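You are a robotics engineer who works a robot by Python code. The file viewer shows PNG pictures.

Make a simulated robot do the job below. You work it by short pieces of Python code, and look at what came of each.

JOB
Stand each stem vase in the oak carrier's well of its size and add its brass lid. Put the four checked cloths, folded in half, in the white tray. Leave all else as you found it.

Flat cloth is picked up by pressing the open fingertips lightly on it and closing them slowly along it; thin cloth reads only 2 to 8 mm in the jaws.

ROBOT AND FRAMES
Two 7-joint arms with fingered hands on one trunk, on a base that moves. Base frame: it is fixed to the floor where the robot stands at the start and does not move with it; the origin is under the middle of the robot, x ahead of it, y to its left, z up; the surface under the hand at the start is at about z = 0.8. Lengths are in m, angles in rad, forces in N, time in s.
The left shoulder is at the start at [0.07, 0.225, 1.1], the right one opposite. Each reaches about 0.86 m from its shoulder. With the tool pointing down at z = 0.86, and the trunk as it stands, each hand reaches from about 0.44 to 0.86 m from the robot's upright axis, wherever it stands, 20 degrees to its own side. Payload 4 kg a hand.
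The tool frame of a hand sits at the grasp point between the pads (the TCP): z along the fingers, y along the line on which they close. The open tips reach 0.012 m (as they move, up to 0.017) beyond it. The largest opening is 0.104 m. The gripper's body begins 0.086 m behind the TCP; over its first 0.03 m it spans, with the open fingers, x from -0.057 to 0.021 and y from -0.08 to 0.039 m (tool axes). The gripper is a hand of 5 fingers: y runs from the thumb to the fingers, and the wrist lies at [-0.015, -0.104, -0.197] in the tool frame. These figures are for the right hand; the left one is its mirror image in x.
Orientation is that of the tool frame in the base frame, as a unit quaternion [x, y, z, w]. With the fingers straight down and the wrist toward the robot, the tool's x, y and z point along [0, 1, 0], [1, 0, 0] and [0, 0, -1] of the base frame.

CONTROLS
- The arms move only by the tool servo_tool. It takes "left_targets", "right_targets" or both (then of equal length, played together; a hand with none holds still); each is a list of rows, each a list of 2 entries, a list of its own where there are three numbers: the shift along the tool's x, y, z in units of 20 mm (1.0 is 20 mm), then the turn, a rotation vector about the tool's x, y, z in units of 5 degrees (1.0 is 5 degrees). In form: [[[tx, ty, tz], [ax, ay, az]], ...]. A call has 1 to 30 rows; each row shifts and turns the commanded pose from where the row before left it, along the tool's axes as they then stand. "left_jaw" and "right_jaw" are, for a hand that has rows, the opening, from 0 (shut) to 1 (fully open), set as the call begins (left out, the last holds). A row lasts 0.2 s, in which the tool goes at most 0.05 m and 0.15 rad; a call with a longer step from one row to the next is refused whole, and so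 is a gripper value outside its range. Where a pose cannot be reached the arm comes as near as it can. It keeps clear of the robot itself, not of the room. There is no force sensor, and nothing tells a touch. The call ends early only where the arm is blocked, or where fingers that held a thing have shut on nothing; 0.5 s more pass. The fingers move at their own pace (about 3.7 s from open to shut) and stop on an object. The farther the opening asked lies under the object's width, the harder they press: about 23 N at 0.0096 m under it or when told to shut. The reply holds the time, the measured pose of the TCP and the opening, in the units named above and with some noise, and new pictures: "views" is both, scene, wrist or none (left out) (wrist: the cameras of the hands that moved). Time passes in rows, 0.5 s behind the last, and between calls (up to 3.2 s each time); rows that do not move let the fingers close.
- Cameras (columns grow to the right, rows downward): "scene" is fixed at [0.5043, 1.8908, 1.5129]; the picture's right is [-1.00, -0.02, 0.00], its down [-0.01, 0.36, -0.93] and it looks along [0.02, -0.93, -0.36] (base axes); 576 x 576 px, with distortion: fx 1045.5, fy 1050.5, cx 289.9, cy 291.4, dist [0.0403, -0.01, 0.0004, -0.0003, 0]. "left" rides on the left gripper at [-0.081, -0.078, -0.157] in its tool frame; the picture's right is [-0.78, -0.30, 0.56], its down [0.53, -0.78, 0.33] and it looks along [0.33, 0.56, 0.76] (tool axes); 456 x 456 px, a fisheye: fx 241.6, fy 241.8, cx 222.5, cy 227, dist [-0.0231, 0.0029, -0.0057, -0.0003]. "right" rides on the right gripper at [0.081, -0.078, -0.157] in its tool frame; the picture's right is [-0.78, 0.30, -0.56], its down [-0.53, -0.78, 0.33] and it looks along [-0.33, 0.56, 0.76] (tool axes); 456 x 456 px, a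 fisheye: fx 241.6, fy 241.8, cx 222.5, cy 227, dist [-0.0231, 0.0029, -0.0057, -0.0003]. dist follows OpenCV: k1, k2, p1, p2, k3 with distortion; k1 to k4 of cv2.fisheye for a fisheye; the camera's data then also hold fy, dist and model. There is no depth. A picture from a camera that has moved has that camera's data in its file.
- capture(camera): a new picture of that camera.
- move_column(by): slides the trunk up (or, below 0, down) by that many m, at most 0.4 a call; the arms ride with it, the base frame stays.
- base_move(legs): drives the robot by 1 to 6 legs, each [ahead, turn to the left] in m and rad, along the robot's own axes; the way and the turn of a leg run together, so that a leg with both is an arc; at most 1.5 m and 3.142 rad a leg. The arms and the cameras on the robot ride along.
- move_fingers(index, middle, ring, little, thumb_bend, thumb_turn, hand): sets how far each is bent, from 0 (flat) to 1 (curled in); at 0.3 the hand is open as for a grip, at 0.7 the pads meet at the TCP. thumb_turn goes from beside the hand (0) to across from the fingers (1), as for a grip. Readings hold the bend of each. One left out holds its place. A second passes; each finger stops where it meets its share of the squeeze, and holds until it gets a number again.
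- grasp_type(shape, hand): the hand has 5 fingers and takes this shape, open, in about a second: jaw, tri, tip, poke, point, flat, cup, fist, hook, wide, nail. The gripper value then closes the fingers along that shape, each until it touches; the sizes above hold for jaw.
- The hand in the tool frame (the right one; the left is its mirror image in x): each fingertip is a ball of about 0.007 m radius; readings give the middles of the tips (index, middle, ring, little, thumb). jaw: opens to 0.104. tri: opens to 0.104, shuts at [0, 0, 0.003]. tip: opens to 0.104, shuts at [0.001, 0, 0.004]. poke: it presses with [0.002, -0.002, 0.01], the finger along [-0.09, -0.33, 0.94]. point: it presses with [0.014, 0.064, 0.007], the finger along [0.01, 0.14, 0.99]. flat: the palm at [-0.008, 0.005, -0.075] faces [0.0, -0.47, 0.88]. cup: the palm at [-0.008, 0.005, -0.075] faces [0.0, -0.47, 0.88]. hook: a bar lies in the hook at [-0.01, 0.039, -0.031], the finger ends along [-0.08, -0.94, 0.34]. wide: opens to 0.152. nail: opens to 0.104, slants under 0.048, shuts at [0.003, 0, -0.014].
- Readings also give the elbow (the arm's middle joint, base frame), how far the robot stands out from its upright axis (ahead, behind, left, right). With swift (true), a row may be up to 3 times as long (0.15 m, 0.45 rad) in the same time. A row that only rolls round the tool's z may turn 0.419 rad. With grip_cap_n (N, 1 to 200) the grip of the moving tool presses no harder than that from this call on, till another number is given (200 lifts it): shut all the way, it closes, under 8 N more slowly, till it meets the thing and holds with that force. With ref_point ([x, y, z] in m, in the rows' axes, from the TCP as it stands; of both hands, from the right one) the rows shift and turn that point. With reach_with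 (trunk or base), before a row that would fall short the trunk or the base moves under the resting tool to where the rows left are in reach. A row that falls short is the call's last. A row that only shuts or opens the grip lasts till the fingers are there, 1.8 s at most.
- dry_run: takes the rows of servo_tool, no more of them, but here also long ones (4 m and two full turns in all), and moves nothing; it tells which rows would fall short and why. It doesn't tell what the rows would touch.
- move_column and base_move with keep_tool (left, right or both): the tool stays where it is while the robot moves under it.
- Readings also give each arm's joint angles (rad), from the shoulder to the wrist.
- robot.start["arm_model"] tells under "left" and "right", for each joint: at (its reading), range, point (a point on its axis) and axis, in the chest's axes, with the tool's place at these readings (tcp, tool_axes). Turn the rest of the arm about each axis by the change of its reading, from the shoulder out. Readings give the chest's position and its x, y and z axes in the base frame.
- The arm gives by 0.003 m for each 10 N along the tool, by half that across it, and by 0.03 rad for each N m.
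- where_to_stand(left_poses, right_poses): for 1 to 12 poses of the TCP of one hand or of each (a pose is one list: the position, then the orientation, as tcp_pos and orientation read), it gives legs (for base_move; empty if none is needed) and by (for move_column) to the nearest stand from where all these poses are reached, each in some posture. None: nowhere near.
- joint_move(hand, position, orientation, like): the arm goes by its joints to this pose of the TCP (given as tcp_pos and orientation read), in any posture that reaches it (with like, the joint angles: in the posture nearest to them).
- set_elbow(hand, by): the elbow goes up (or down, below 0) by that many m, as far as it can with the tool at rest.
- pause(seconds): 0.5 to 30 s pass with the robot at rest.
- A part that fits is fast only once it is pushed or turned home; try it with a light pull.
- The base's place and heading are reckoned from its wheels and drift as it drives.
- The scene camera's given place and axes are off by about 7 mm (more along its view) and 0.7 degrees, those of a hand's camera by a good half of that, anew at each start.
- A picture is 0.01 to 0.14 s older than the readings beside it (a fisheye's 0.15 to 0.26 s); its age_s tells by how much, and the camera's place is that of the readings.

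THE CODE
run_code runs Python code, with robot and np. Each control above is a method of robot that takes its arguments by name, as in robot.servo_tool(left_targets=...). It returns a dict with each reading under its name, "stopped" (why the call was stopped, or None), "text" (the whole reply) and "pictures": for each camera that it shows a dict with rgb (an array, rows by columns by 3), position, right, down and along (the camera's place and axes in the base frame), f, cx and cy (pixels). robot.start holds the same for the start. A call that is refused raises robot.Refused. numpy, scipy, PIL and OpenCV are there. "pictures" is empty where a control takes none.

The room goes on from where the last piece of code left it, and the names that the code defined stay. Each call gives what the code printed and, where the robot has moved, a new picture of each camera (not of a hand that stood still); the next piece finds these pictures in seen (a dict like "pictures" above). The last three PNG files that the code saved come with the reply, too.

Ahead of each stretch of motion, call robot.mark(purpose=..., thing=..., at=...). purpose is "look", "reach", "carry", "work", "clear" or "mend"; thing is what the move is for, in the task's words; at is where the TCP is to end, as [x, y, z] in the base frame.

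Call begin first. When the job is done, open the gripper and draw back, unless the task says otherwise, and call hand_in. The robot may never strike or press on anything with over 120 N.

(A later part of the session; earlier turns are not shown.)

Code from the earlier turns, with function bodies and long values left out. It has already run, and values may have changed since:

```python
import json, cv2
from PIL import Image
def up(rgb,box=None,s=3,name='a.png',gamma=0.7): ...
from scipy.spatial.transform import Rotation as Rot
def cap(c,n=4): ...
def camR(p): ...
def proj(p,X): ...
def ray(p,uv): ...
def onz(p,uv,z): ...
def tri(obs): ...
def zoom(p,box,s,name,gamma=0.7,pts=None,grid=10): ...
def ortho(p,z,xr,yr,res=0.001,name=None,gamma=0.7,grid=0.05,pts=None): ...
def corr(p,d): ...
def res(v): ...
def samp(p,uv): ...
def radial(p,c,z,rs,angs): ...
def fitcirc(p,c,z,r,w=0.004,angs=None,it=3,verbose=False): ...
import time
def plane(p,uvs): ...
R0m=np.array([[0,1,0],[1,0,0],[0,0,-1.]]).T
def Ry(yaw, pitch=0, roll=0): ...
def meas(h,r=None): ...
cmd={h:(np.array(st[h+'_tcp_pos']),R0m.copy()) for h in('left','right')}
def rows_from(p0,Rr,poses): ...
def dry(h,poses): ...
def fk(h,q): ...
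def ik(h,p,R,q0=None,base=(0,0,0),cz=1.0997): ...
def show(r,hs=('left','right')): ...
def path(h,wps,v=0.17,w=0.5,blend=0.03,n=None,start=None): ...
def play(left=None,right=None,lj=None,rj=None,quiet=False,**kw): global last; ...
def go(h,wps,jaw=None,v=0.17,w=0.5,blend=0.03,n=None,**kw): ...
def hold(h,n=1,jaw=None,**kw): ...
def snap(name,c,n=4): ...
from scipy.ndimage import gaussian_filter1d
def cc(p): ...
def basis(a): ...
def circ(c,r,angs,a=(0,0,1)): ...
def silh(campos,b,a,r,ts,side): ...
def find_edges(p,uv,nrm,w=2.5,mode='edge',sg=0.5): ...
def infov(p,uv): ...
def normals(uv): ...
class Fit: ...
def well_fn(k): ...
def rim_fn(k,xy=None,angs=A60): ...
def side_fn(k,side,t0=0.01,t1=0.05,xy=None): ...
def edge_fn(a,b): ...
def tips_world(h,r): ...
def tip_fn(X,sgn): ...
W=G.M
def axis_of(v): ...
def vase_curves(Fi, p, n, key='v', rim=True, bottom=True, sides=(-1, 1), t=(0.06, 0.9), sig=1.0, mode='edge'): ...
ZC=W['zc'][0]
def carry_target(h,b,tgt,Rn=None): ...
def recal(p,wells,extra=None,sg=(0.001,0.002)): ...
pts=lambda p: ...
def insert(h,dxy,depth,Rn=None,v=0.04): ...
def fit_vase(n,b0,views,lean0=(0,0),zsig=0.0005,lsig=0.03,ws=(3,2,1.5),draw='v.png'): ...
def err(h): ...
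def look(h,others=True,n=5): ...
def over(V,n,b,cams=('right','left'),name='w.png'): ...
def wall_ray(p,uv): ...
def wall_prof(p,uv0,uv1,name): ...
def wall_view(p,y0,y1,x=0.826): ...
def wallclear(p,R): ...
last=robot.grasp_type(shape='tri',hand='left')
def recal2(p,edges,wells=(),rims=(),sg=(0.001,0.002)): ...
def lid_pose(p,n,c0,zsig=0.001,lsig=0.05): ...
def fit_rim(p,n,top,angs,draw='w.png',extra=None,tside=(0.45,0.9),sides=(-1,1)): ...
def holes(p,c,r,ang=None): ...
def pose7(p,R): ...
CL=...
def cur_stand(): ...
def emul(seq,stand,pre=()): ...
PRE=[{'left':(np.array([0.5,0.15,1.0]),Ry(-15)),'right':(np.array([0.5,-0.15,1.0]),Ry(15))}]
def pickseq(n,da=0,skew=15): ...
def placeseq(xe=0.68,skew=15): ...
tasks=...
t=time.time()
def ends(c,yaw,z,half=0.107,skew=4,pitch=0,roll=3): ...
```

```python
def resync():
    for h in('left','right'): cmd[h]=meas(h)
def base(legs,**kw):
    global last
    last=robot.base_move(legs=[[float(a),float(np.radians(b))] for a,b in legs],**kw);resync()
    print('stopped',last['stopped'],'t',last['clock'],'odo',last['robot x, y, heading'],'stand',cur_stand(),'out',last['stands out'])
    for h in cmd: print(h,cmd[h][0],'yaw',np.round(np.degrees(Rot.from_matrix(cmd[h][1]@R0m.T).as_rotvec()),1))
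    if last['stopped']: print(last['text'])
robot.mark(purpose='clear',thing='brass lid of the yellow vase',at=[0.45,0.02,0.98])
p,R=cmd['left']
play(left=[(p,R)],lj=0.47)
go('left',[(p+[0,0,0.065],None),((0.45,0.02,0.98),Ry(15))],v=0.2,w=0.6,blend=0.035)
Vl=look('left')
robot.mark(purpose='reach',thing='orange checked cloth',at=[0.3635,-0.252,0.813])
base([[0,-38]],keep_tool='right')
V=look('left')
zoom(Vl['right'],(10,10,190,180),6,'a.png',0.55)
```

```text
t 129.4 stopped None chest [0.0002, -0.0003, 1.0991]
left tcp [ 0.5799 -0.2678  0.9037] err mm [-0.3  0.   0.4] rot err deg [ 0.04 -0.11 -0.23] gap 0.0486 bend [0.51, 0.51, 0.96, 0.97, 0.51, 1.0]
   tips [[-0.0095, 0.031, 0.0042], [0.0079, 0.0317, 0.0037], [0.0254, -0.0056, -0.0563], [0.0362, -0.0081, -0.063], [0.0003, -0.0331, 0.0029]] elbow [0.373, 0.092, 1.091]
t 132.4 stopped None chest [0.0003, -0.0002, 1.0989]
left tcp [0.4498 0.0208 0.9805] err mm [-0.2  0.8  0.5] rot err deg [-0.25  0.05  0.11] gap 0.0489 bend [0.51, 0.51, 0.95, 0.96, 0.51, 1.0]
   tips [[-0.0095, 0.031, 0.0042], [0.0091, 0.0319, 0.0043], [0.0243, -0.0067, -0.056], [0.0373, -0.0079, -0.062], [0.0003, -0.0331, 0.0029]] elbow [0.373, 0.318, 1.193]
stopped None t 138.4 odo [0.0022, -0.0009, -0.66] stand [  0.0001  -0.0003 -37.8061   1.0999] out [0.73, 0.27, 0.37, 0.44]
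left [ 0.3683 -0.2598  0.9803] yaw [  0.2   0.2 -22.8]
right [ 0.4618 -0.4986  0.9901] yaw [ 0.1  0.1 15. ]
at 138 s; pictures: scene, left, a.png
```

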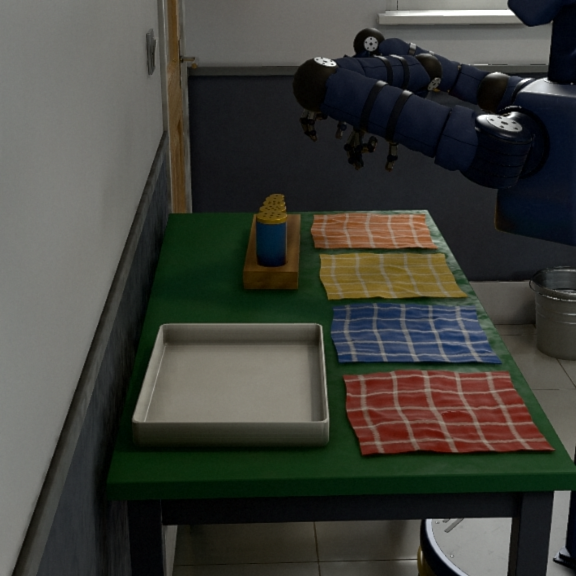

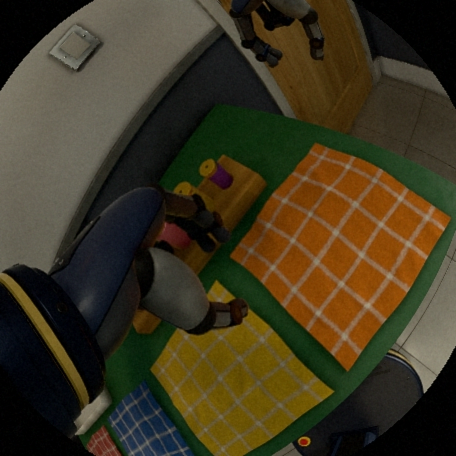

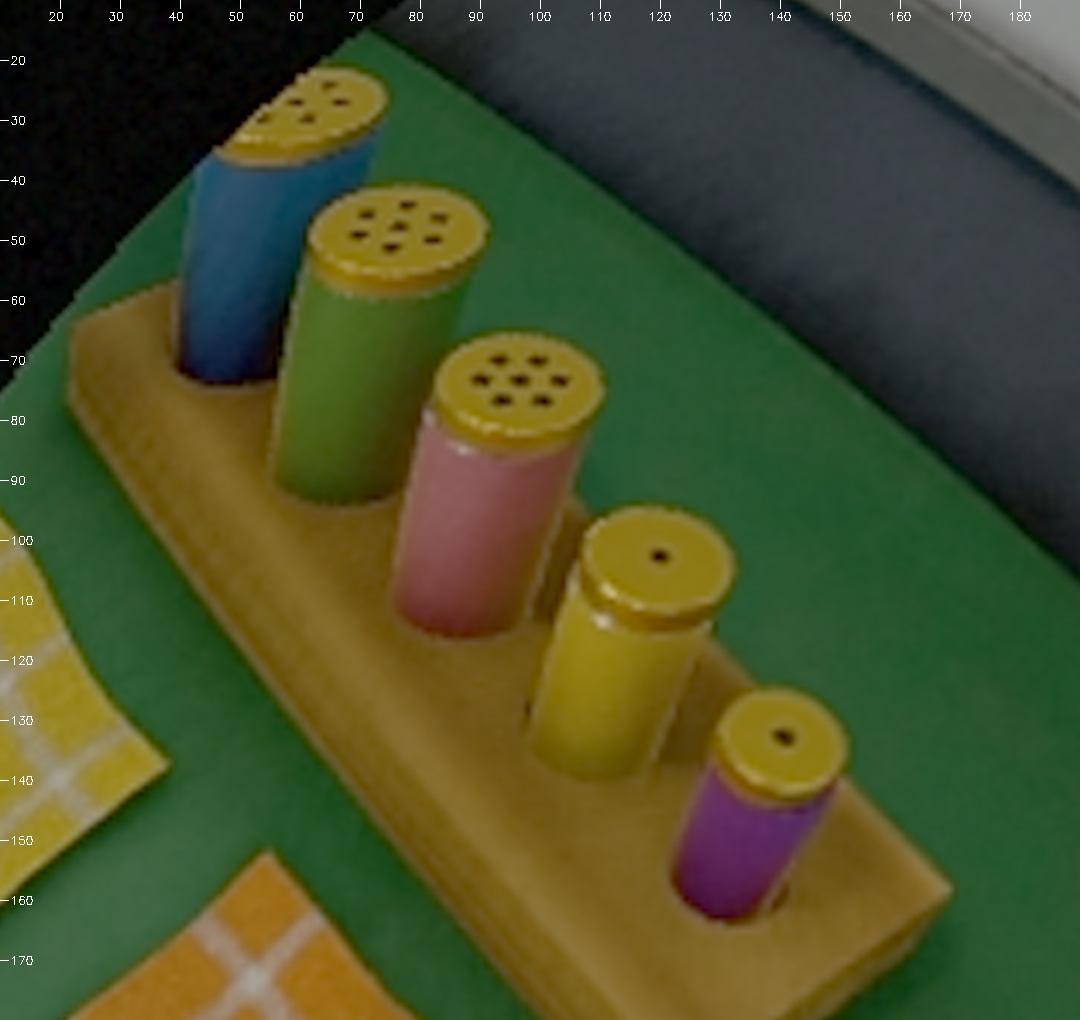

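```python
def cloth_mask(p,name,z,xr,yr,res=0.001):
    im=ortho(cc(p),z,xr,yr,res,None,1.0,grid=0).astype(float)+1e-3
    r,g,b=[im[...,k] for k in range(3)]
    table=(g>1.35*r)&(g>1.2*b)
    m=(~table)&(im.sum(2)>45)
    return m,im
def cloth_mid(p,name,c,yaw,z=0.8045,fn='c.png'):
    """rectified view about the cloth; edges from the colour step to the green table"""
    res=0.0005;hw=0.16;n=int(2*hw/res);a=np.radians(yaw);ex=np.array([np.cos(a),np.sin(a)]);ey=np.array([-np.sin(a),np.cos(a)])
    s=hw-np.arange(n)*res;Vv,U=np.meshgrid(s,s)
    P=np.array(c[:2])+U[...,None]*ex+Vv[...,None]*ey
    uv=proj(cc(p),np.c_[P.reshape(-1,2),np.full(n*n,z)]);im=samp(p,uv).reshape(n,n,3)
    okm=infov(p,uv).reshape(n,n)
    gr=cv2.GaussianBlur(((im[...,1]-np.maximum(im[...,0],im[...,2]))/(im.sum(2)+10)),(0,0),1.5)
    def edge(axis,pos,sign):
        k=int(round((hw-pos)/res));w=8
        pr=(gr[:,k-w:k+w].mean(1) if axis==0 else gr[k-w:k+w].mean(0));ok=(okm[:,k] if axis==0 else okm[k])
        d=-np.gradient(gaussian_filter1d(pr,2))*sign;sel=(s*sign>0.112)&(s*sign<0.148)&ok
        if sel.sum()<30: return np.nan
        return s[sel][np.argmax(d[sel])]
    out={}
    for v in(0.107,0.05,0,-0.05,-0.107): out[v]=(edge(0,v,1),edge(0,v,-1))
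    sides=(edge(1,0,1),edge(1,0,-1))
    d=(255*(np.clip(im,0,255)/255)**0.6).astype(np.uint8).copy()
    px=lambda u,v:(int((hw-v)/res),int((hw-u)/res))
    for v,(f,nr) in out.items():
        for u in(f,nr,(f+nr)/2):
            if np.isfinite(u): cv2.circle(d,px(u,v),3,(255,0,255),-1)
    for v in sides:
        if np.isfinite(v): cv2.circle(d,px(0,v),3,(255,0,255),-1)
    if fn: Image.fromarray(d).save(fn)
    print(name,p['cam'],'far/near/mid mm',{v:np.round([1000*f,1000*nr,500*(f+nr)],1).tolist() for v,(f,nr) in out.items()},'sides',np.round(np.array(sides)*1000,1))
    return out,sides,d
a=cloth_mid(V['left'],'orange',(0.3635,-0.359),0,fn=None)[2];b=cloth_mid(V['right'],'orange',(0.3635,-0.359),0,fn=None)[2]
Image.fromarray(np.hstack([a,b])).save('c.png')
Image.fromarray(np.hstack([ortho(cc(V[h]),ZC,(0.5,0.66),(-0.42,-0.2),0.0004,None,0.6,grid=0.02,pts=[W['c3'],W['c4']]) for h in('left','right')])).save('a.png')
```

```text
orange left far/near/mid mm {0.107: [134.0, -132.0, 1.0], 0.05: [135.5, -127.5, 4.0], 0: [140.5, -130.0, 5.3], -0.05: [133.5, -129.0, 2.3], -0.107: [129.5, -134.5, -2.5]} sides [ 126. -133.]
orange right far/near/mid mm {0.107: [131.0, nan, nan], 0.05: [133.0, nan, nan], 0: [137.5, nan, nan], -0.05: [131.0, nan, nan], -0.107: [127.5, -136.5, -4.5]} sides [   nan -132.5]
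at 138 s; pictures: c.png, a.png
```

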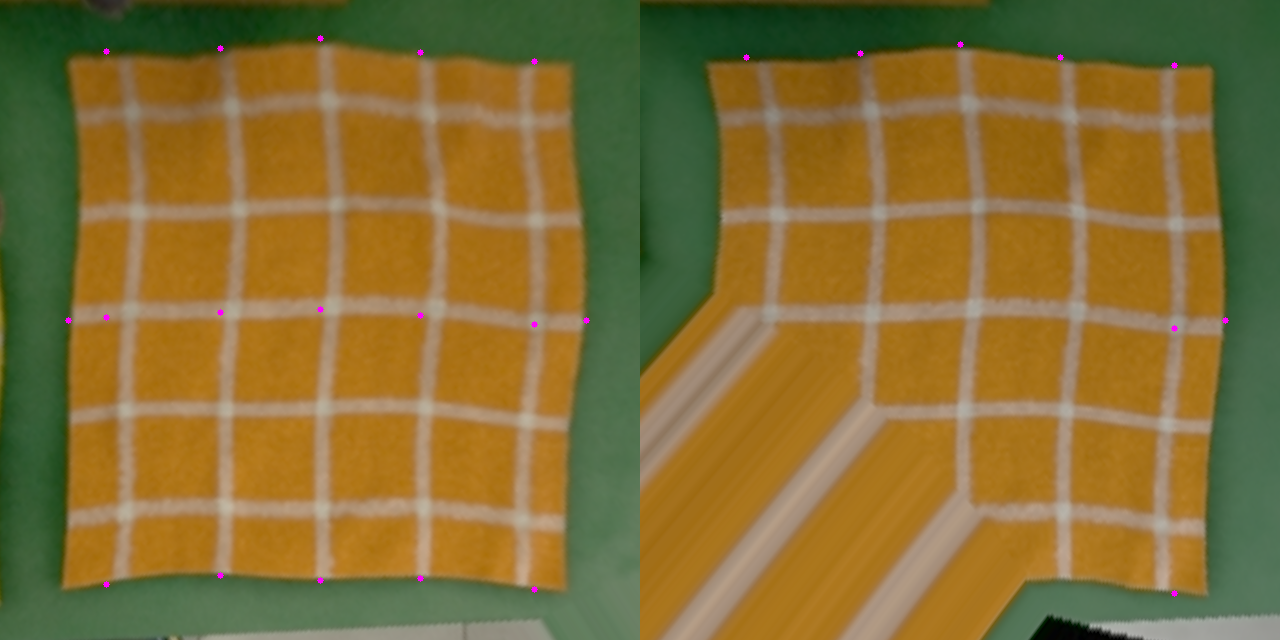

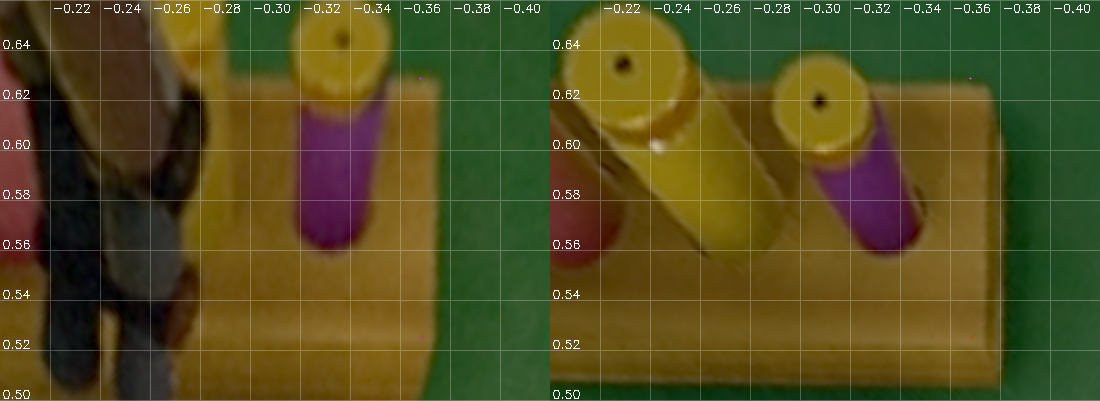

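```python
def both(wps,v=0.17,w=0.5,blend=0.03,n=None):
    """wps: list of dicts of two-hand poses -> equally long row lists"""
    P={h:[e[h] for e in wps] for h in('left','right')}
    n=n or max(len(path(h,P[h],v,w,blend)) for h in P)
    return {h:path(h,P[h],v,w,blend,n) for h in P}
def cat(a,b): return {h:a[h]+b[h] for h in a}
def seg(e0,wps,v=0.17,w=0.5,blend=0.03,n=None):
    P={h:[e[h] for e in wps] for h in('left','right')}
    n=n or max(len(path(h,P[h],v,w,blend,start=e0[h])) for h in P)
    return {h:path(h,P[h],v,w,blend,n,start=e0[h]) for h in P}
def check(P):
    t=robot.dry_run(**{h+'_targets':rows_from(*cmd[h],P[h]) for h in P})['text']
    if not t.startswith('every'): print(t)
    return t.startswith('every')
cO=(0.3618,-0.3628);aO=-1.2
robot.mark(purpose='reach',thing='orange checked cloth',at=[cO[0],cO[1]-0.107,0.813])
P=both([ends(cO,aO,0.87),ends(cO,aO,0.822)],v=0.15)
P=cat(P,seg(ends(cO,aO,0.822),[ends(cO,aO,0.813)],n=3))
assert check(P)
play(**P,lj=0.39,rj=0.39)
V=look('left')
Image.fromarray(np.hstack([zoom(V['left'],(150,190,330,350),5,None,0.55),zoom(V['right'],(130,190,310,350),5,None,0.55)])).save('a.png')
zoom(V['scene'],(300,170,450,260),9,'s.png',0.7)
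```

```text
t 141.2 stopped None chest [-0.0001, -0.0, 1.1007]
left tcp [ 0.3638 -0.2554  0.8134] err mm [-0.2  0.4  0.4] rot err deg [-0.   -0.05  0.01] gap 0.0393 bend [0.54, 0.54, 0.95, 0.96, 0.56, 1.0]
   tips [[-0.0091, 0.028, 0.0041], [0.0085, 0.028, 0.0039], [0.0245, -0.0068, -0.0549], [0.0351, -0.0075, -0.0607], [0.0003, -0.0282, 0.0032]] elbow [0.482, -0.025, 1.11]
right tcp [ 0.3598 -0.4695  0.8133] err mm [0.2 0.3 0.3] rot err deg [-0.25  0.08  0.04] gap 0.0402 bend [0.54, 0.55, 0.95, 0.96, 0.54, 1.0]
   tips [[0.0079, 0.0269, 0.0039], [-0.0093, 0.028, 0.0044], [-0.0253, -0.0068, -0.0545], [-0.0373, -0.0084, -0.0617], [0.0004, -0.0275, 0.0025]] elbow [-0.051, -0.531, 0.992]
at 141 s; pictures: scene, right, left, a.png, s.png
```

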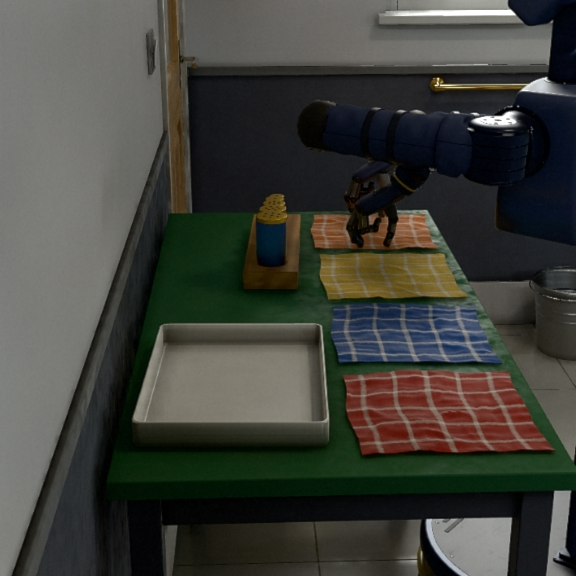

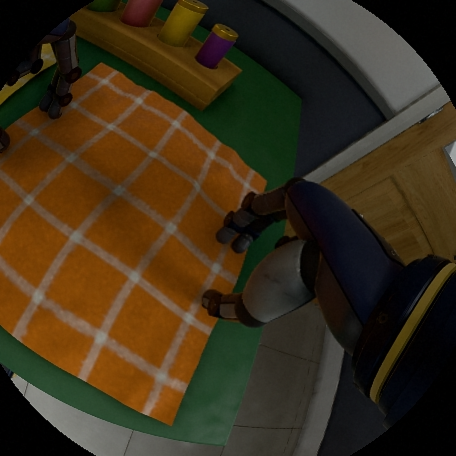

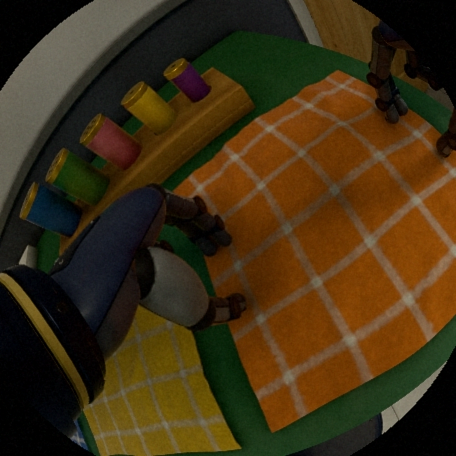

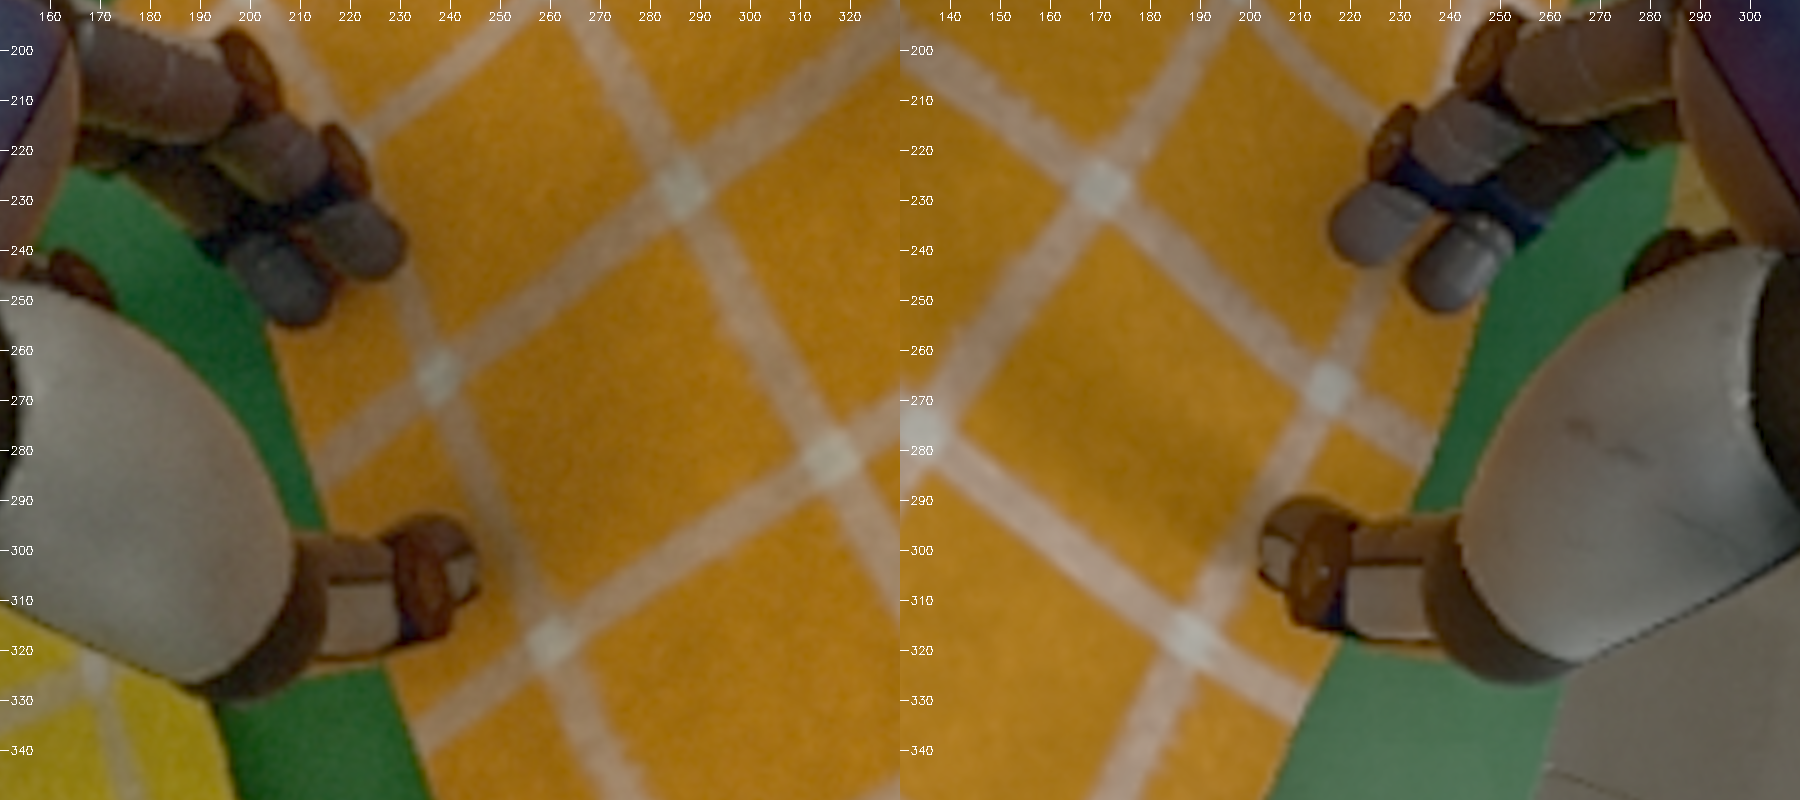

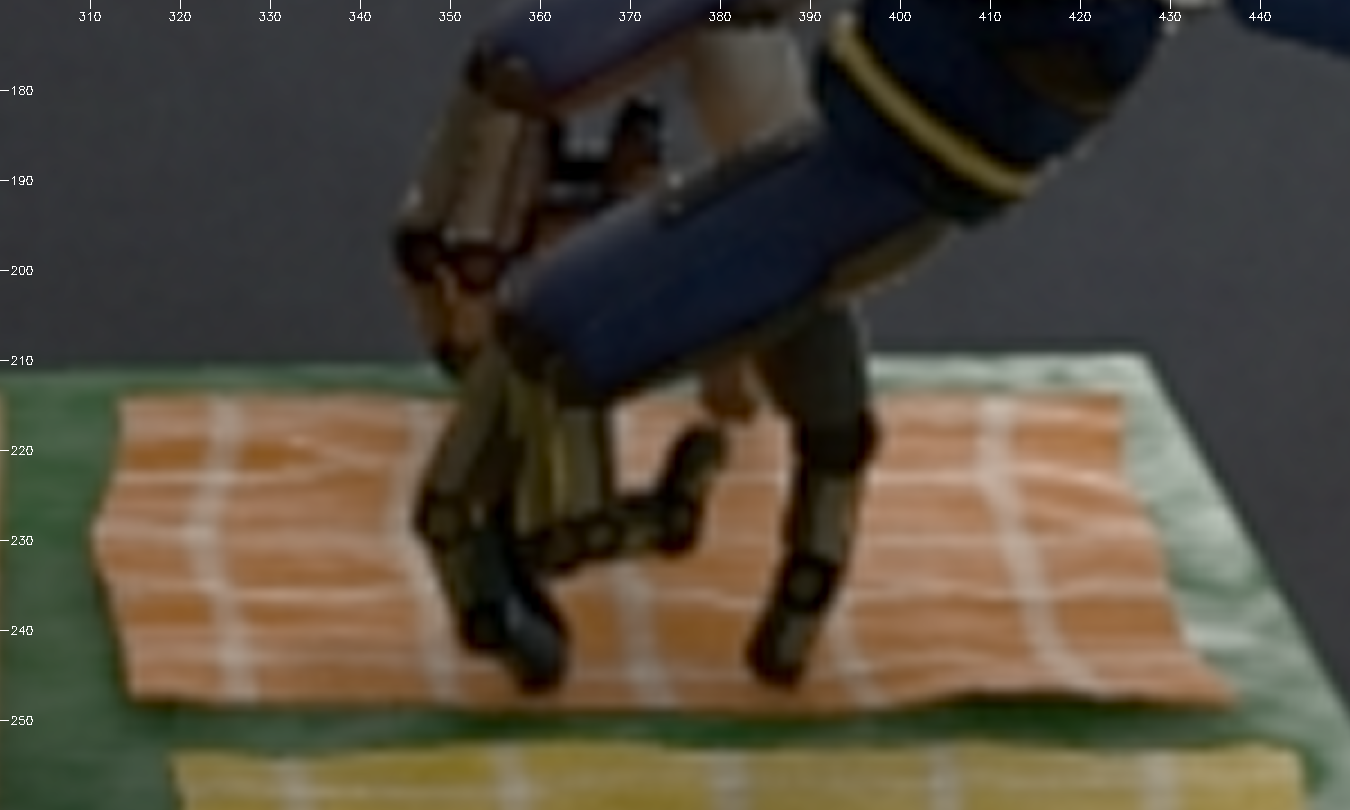

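```python
robot.mark(purpose='work',thing='orange checked cloth',at=[cO[0],cO[1]-0.107,0.8105])
P=both([ends(cO,aO,0.8105)],n=1)
play(**P)
V2=look('left')
Image.fromarray(np.hstack([zoom(V2['left'],(150,190,330,350),5,None,0.55),zoom(V2['right'],(130,190,310,350),5,None,0.55)])).save('a.png')
```

```text
t 142.0 stopped None chest [-0.0004, -0.0, 1.1007]
left tcp [ 0.364  -0.2561  0.8129] err mm [-0.  -0.3  2.4] rot err deg [-0.   -0.05  0.01] gap 0.0402 bend [0.54, 0.54, 0.95, 0.96, 0.55, 1.0]
   tips [[-0.0091, 0.028, 0.0041], [0.0089, 0.027, 0.0047], [0.0245, -0.0068, -0.0549], [0.0351, -0.0075, -0.0607], [0.0014, -0.028, 0.0023]] elbow [0.482, -0.026, 1.109]
right tcp [ 0.3603 -0.4697  0.8127] err mm [0.7 0.1 2.2] rot err deg [ 0.01 -0.31 -0.13] gap 0.0402 bend [0.54, 0.55, 0.95, 0.96, 0.54, 1.0]
   tips [[0.0079, 0.0269, 0.0039], [-0.0093, 0.028, 0.0044], [-0.0253, -0.0068, -0.0545], [-0.0373, -0.0084, -0.0617], [0.0, -0.0284, 0.0032]] elbow [-0.052, -0.531, 0.991]
at 142 s; pictures: scene, a.png
```

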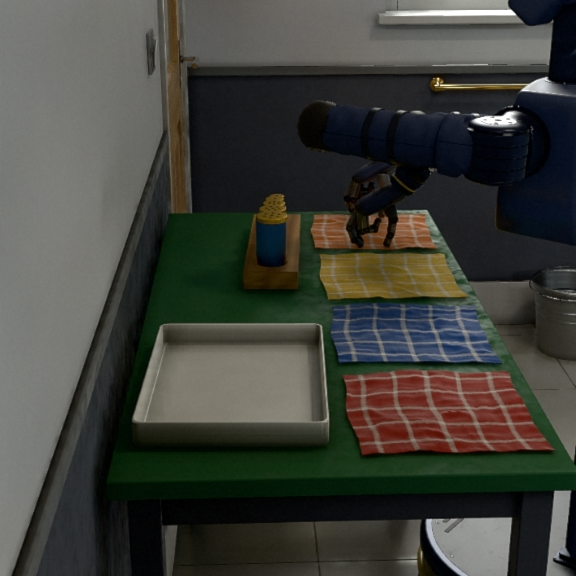

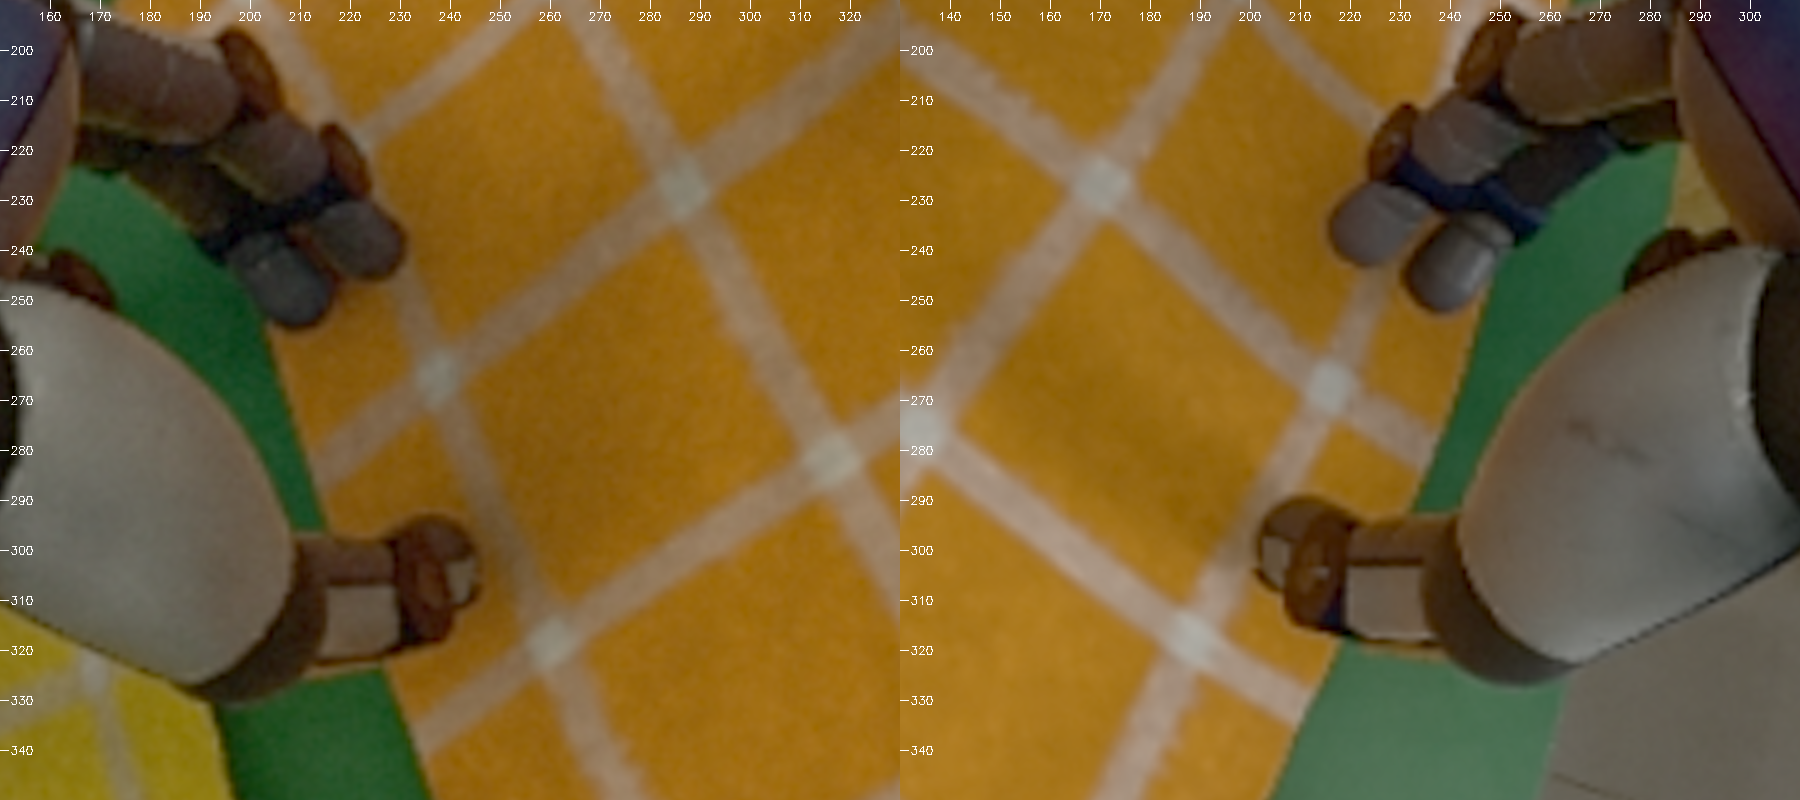

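```python
e=ends(cO,aO,0.811)
P={h:[e[h]]*10 for h in e}
play(**P,lj=0.0,rj=0.0,grip_cap_n=7.5)
V=look('left')
def pair(V,name='a.png',box=((130,150,370,390),(90,150,330,390)),s=3.7,g=0.55):
    Image.fromarray(np.hstack([zoom(V['left'],box[0],s,None,g,grid=20),zoom(V['right'],box[1],s,None,g,grid=20)])).save(name)
pair(V)
zoom(V['scene'],(300,170,450,260),9,'s.png',0.7)
```

```text
t 146.2 stopped None chest [-0.0004, 0.0002, 1.1006]
left tcp [ 0.3634 -0.2549  0.8115] err mm [-0.6  0.9  0.5] rot err deg [0.   0.11 0.01] gap 0.0013 bend [0.71, 0.64, 1.0, 1.0, 0.7, 1.0]
   tips [[-0.0104, -0.0003, 0.0029], [0.0082, 0.0151, 0.0023], [0.0257, -0.0038, -0.0667], [0.0363, -0.0055, -0.0707], [0.0016, -0.0006, 0.0023]] elbow [0.482, -0.025, 1.108]
right tcp [ 0.3593 -0.4692  0.812 ] err mm [-0.3  0.6  1. ] rot err deg [ 0.24 -0.07  0.04] gap 0.0 bend [0.71, 0.63, 1.0, 1.0, 0.7, 1.0]
   tips [[0.0084, -0.0011, 0.0028], [-0.0092, 0.0178, 0.0026], [-0.025, -0.0049, -0.0669], [-0.0376, -0.0056, -0.0702], [-0.002, -0.0004, 0.0037]] elbow [-0.052, -0.531, 0.991]
at 146 s; pictures: scene, right, left, a.png, s.png
```

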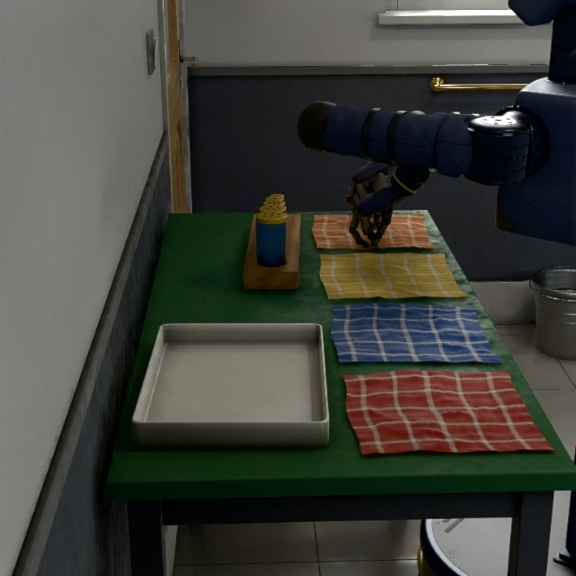

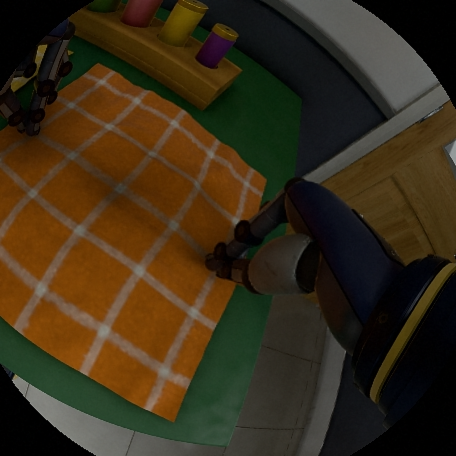

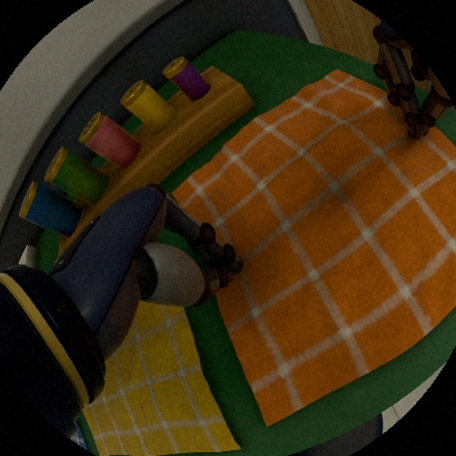

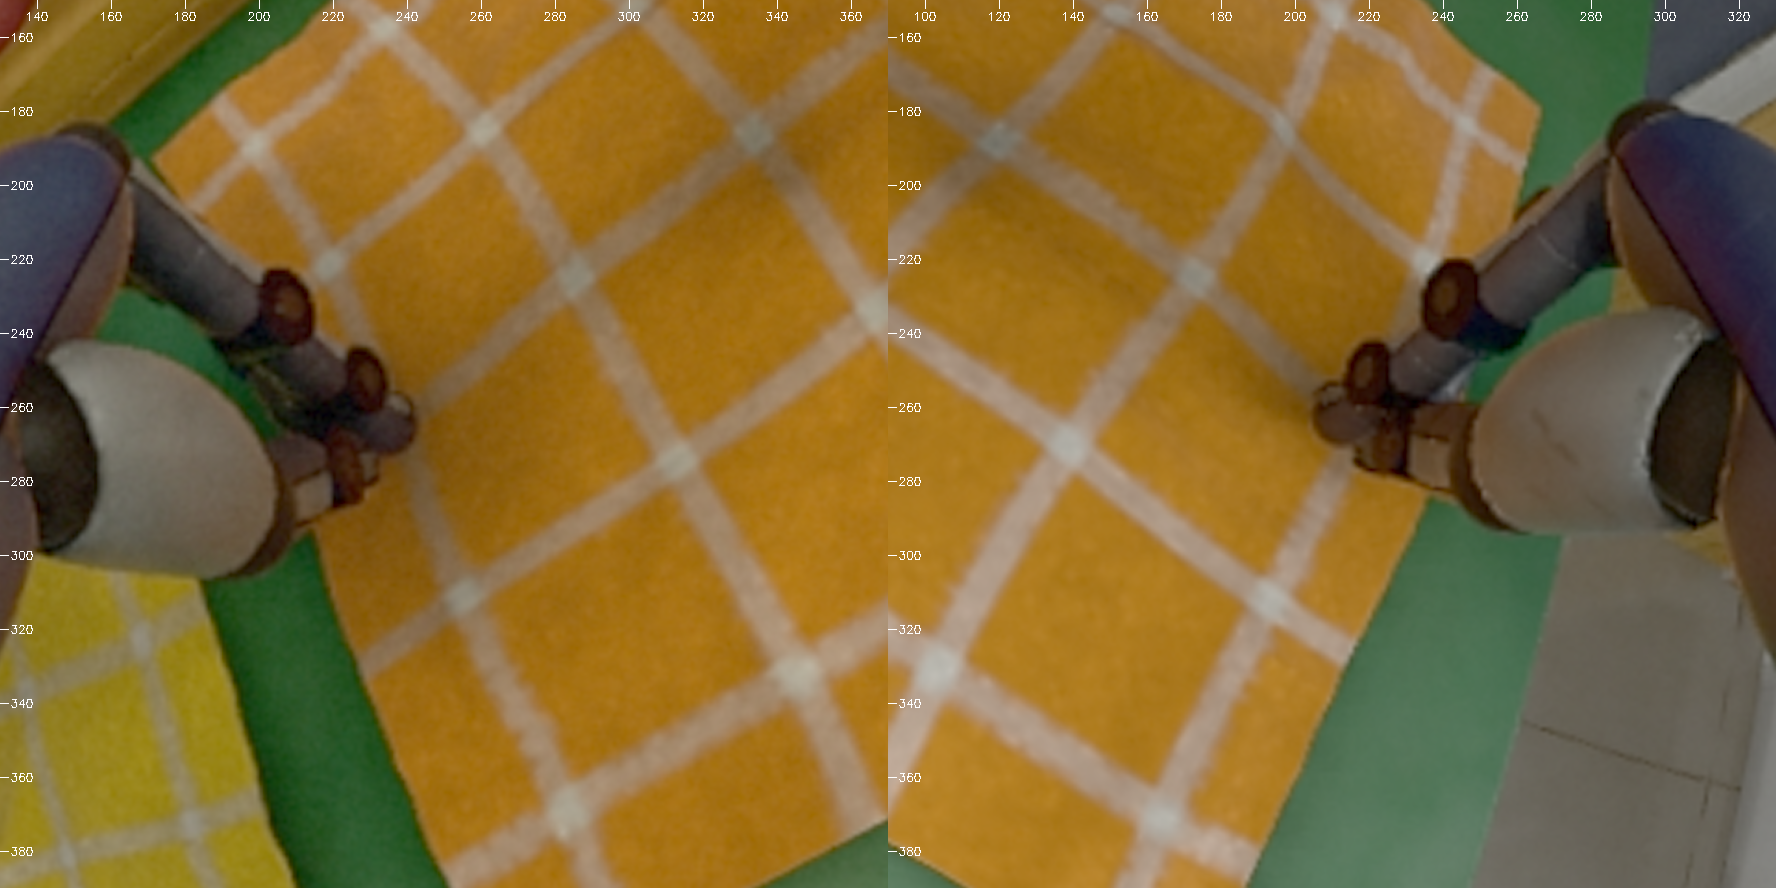

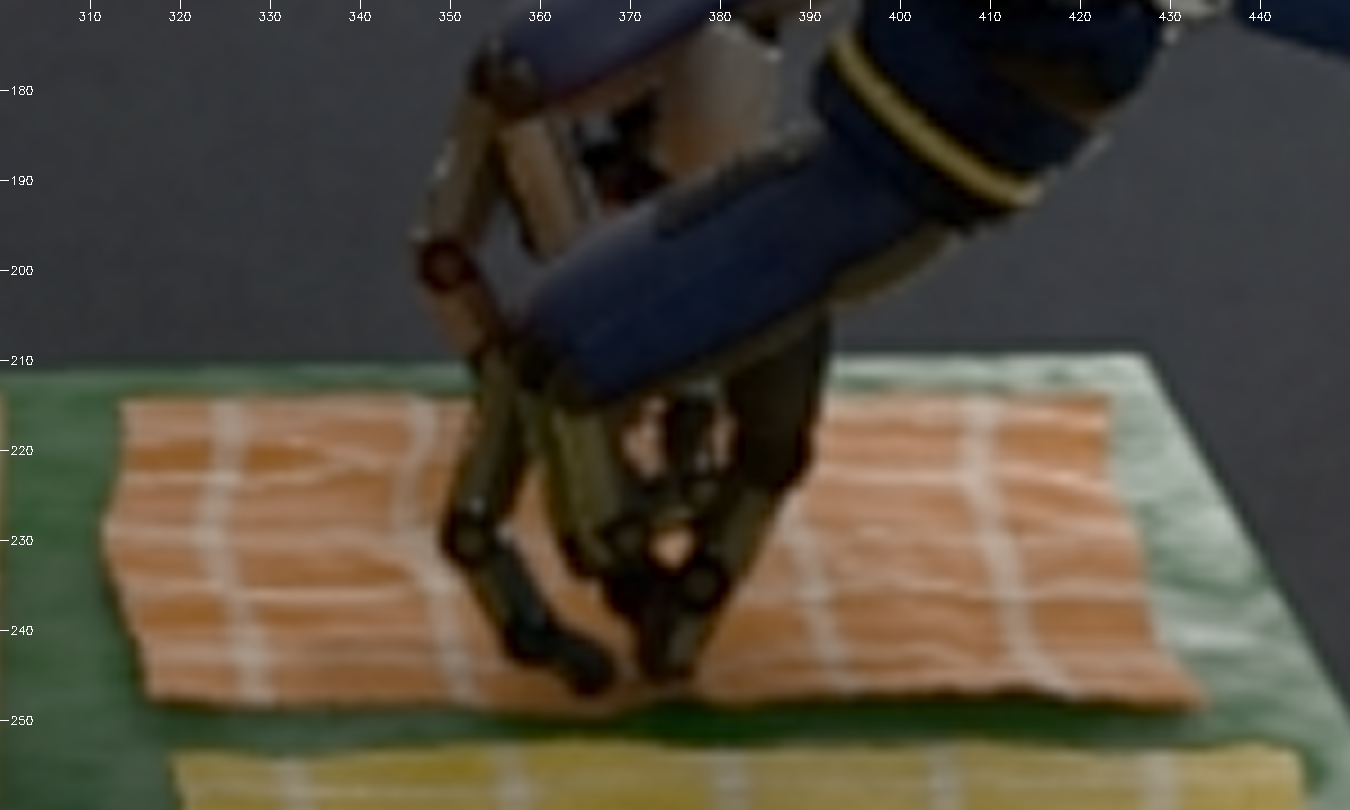

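```python
P=both([ends(cO,aO,0.84)],v=0.05)
play(**P)
V=look('left')
pair(V)
zoom(V['scene'],(300,170,450,260),9,'s.png',0.7)
```

```text
t 147.7 stopped None chest [0.0002, -0.0002, 1.0991]
left tcp [ 0.3644 -0.255   0.8398] err mm [ 0.4  0.8 -0.2] rot err deg [-0.   -0.05  0.01] gap 0.0013 bend [0.71, 0.62, 1.0, 1.0, 0.7, 1.0]
   tips [[-0.0084, -0.0001, 0.003], [0.0093, 0.0182, 0.0025], [0.0247, -0.0048, -0.0632], [0.0364, -0.0066, -0.0686], [0.0027, -0.0025, 0.0021]] elbow [0.483, -0.021, 1.128]
right tcp [ 0.36   -0.4696  0.8404] err mm [0.4 0.2 0.4] rot err deg [ 0.24 -0.07  0.04] gap 0.001 bend [0.71, 0.6, 1.0, 1.0, 0.7, 1.0]
   tips [[0.0082, -0.0001, 0.0024], [-0.0095, 0.021, 0.0035], [-0.0258, -0.0065, -0.0638], [-0.0357, -0.0068, -0.0687], [-0.0034, -0.0014, 0.0013]] elbow [-0.05, -0.536, 1.004]
at 148 s; pictures: scene, right, left, a.png, s.png
```

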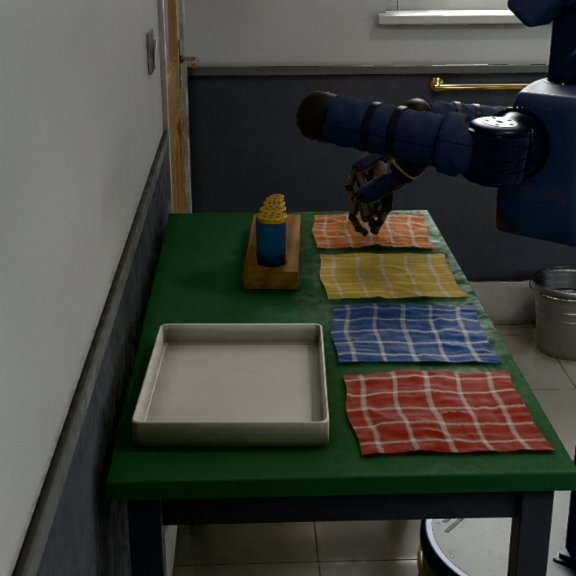

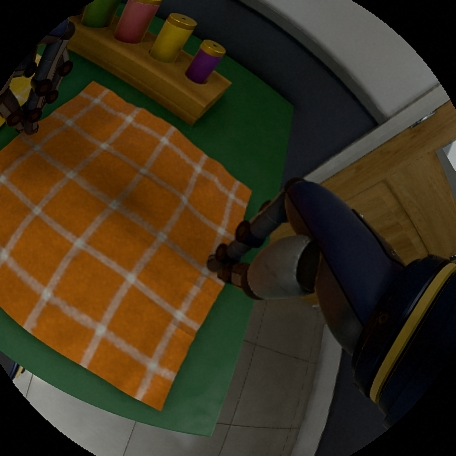

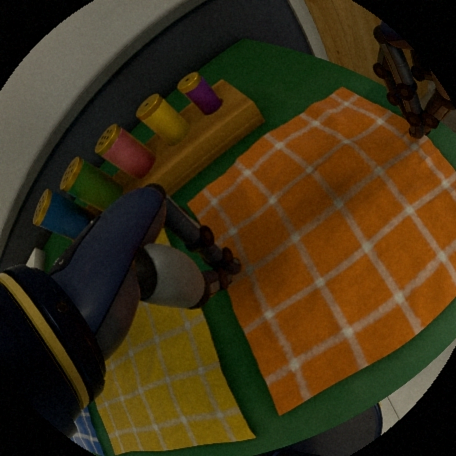

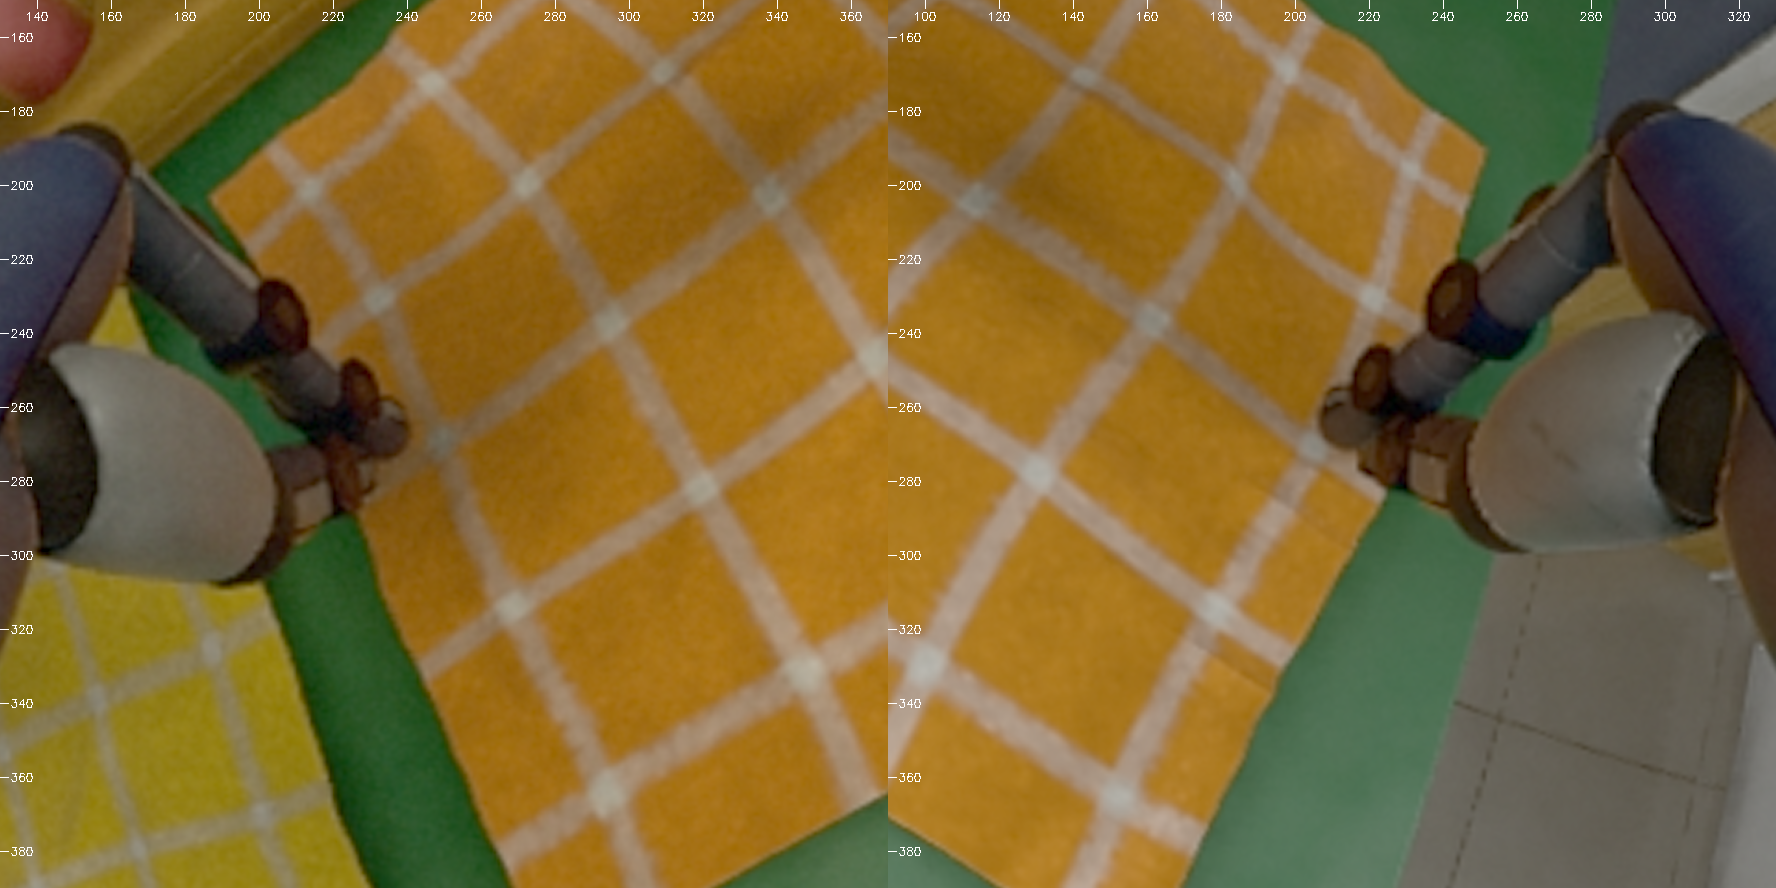

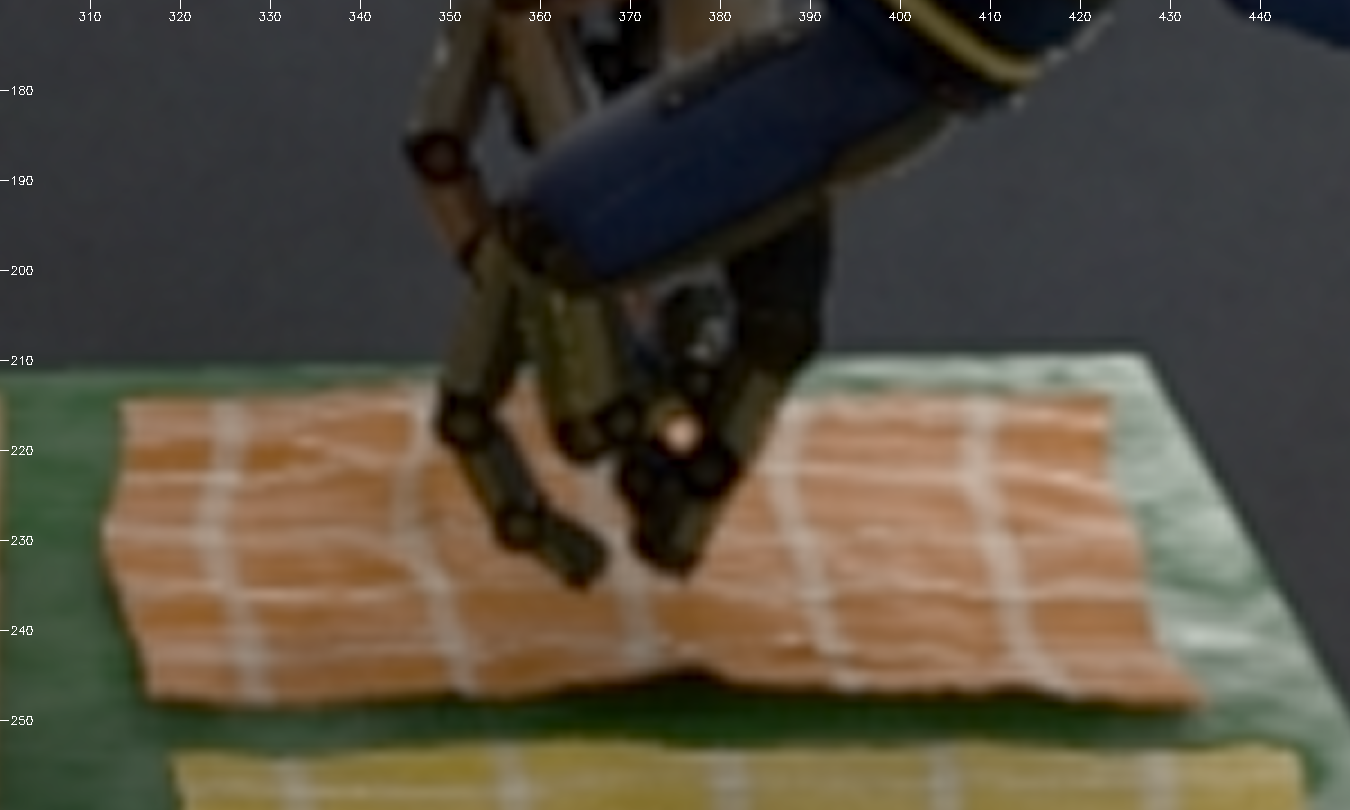

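```python
Lh=snap('Lh','left',16);Rh=snap('Rh','right',16);Sh=snap('Sh','scene',16)
def shade(p,z,xr,yr,res=0.0004):
    xs=np.arange(xr[1],xr[0],-res);ys=np.arange(yr[1],yr[0],-res);Y,X=np.meshgrid(ys,xs)
    im=samp(p,proj(cc(p),np.c_[X.ravel(),Y.ravel(),np.full(X.size,z)])).reshape(*X.shape,3)
    r=im[...,0];hp=cv2.GaussianBlur(r,(0,0),2)/cv2.GaussianBlur(r,(0,0),40)
    return np.clip(128+(hp-1)*900,0,255).astype(np.uint8)
Image.fromarray(np.hstack([shade(p,0.8045,(0.21,0.52),(-0.52,-0.21)) for p in(Lh,Rh)])).save('a.png')
Image.fromarray(np.hstack([ortho(cc(p),0.8045,(0.21,0.52),(-0.52,-0.21),0.0004,None,0.7,grid=0.02) for p in(Lh,Rh)])).save('b.png')
zoom(Sh,(335,360,565,465),8,'s.png',0.8)
```

```text
at 148 s; pictures: a.png, b.png, s.png
```

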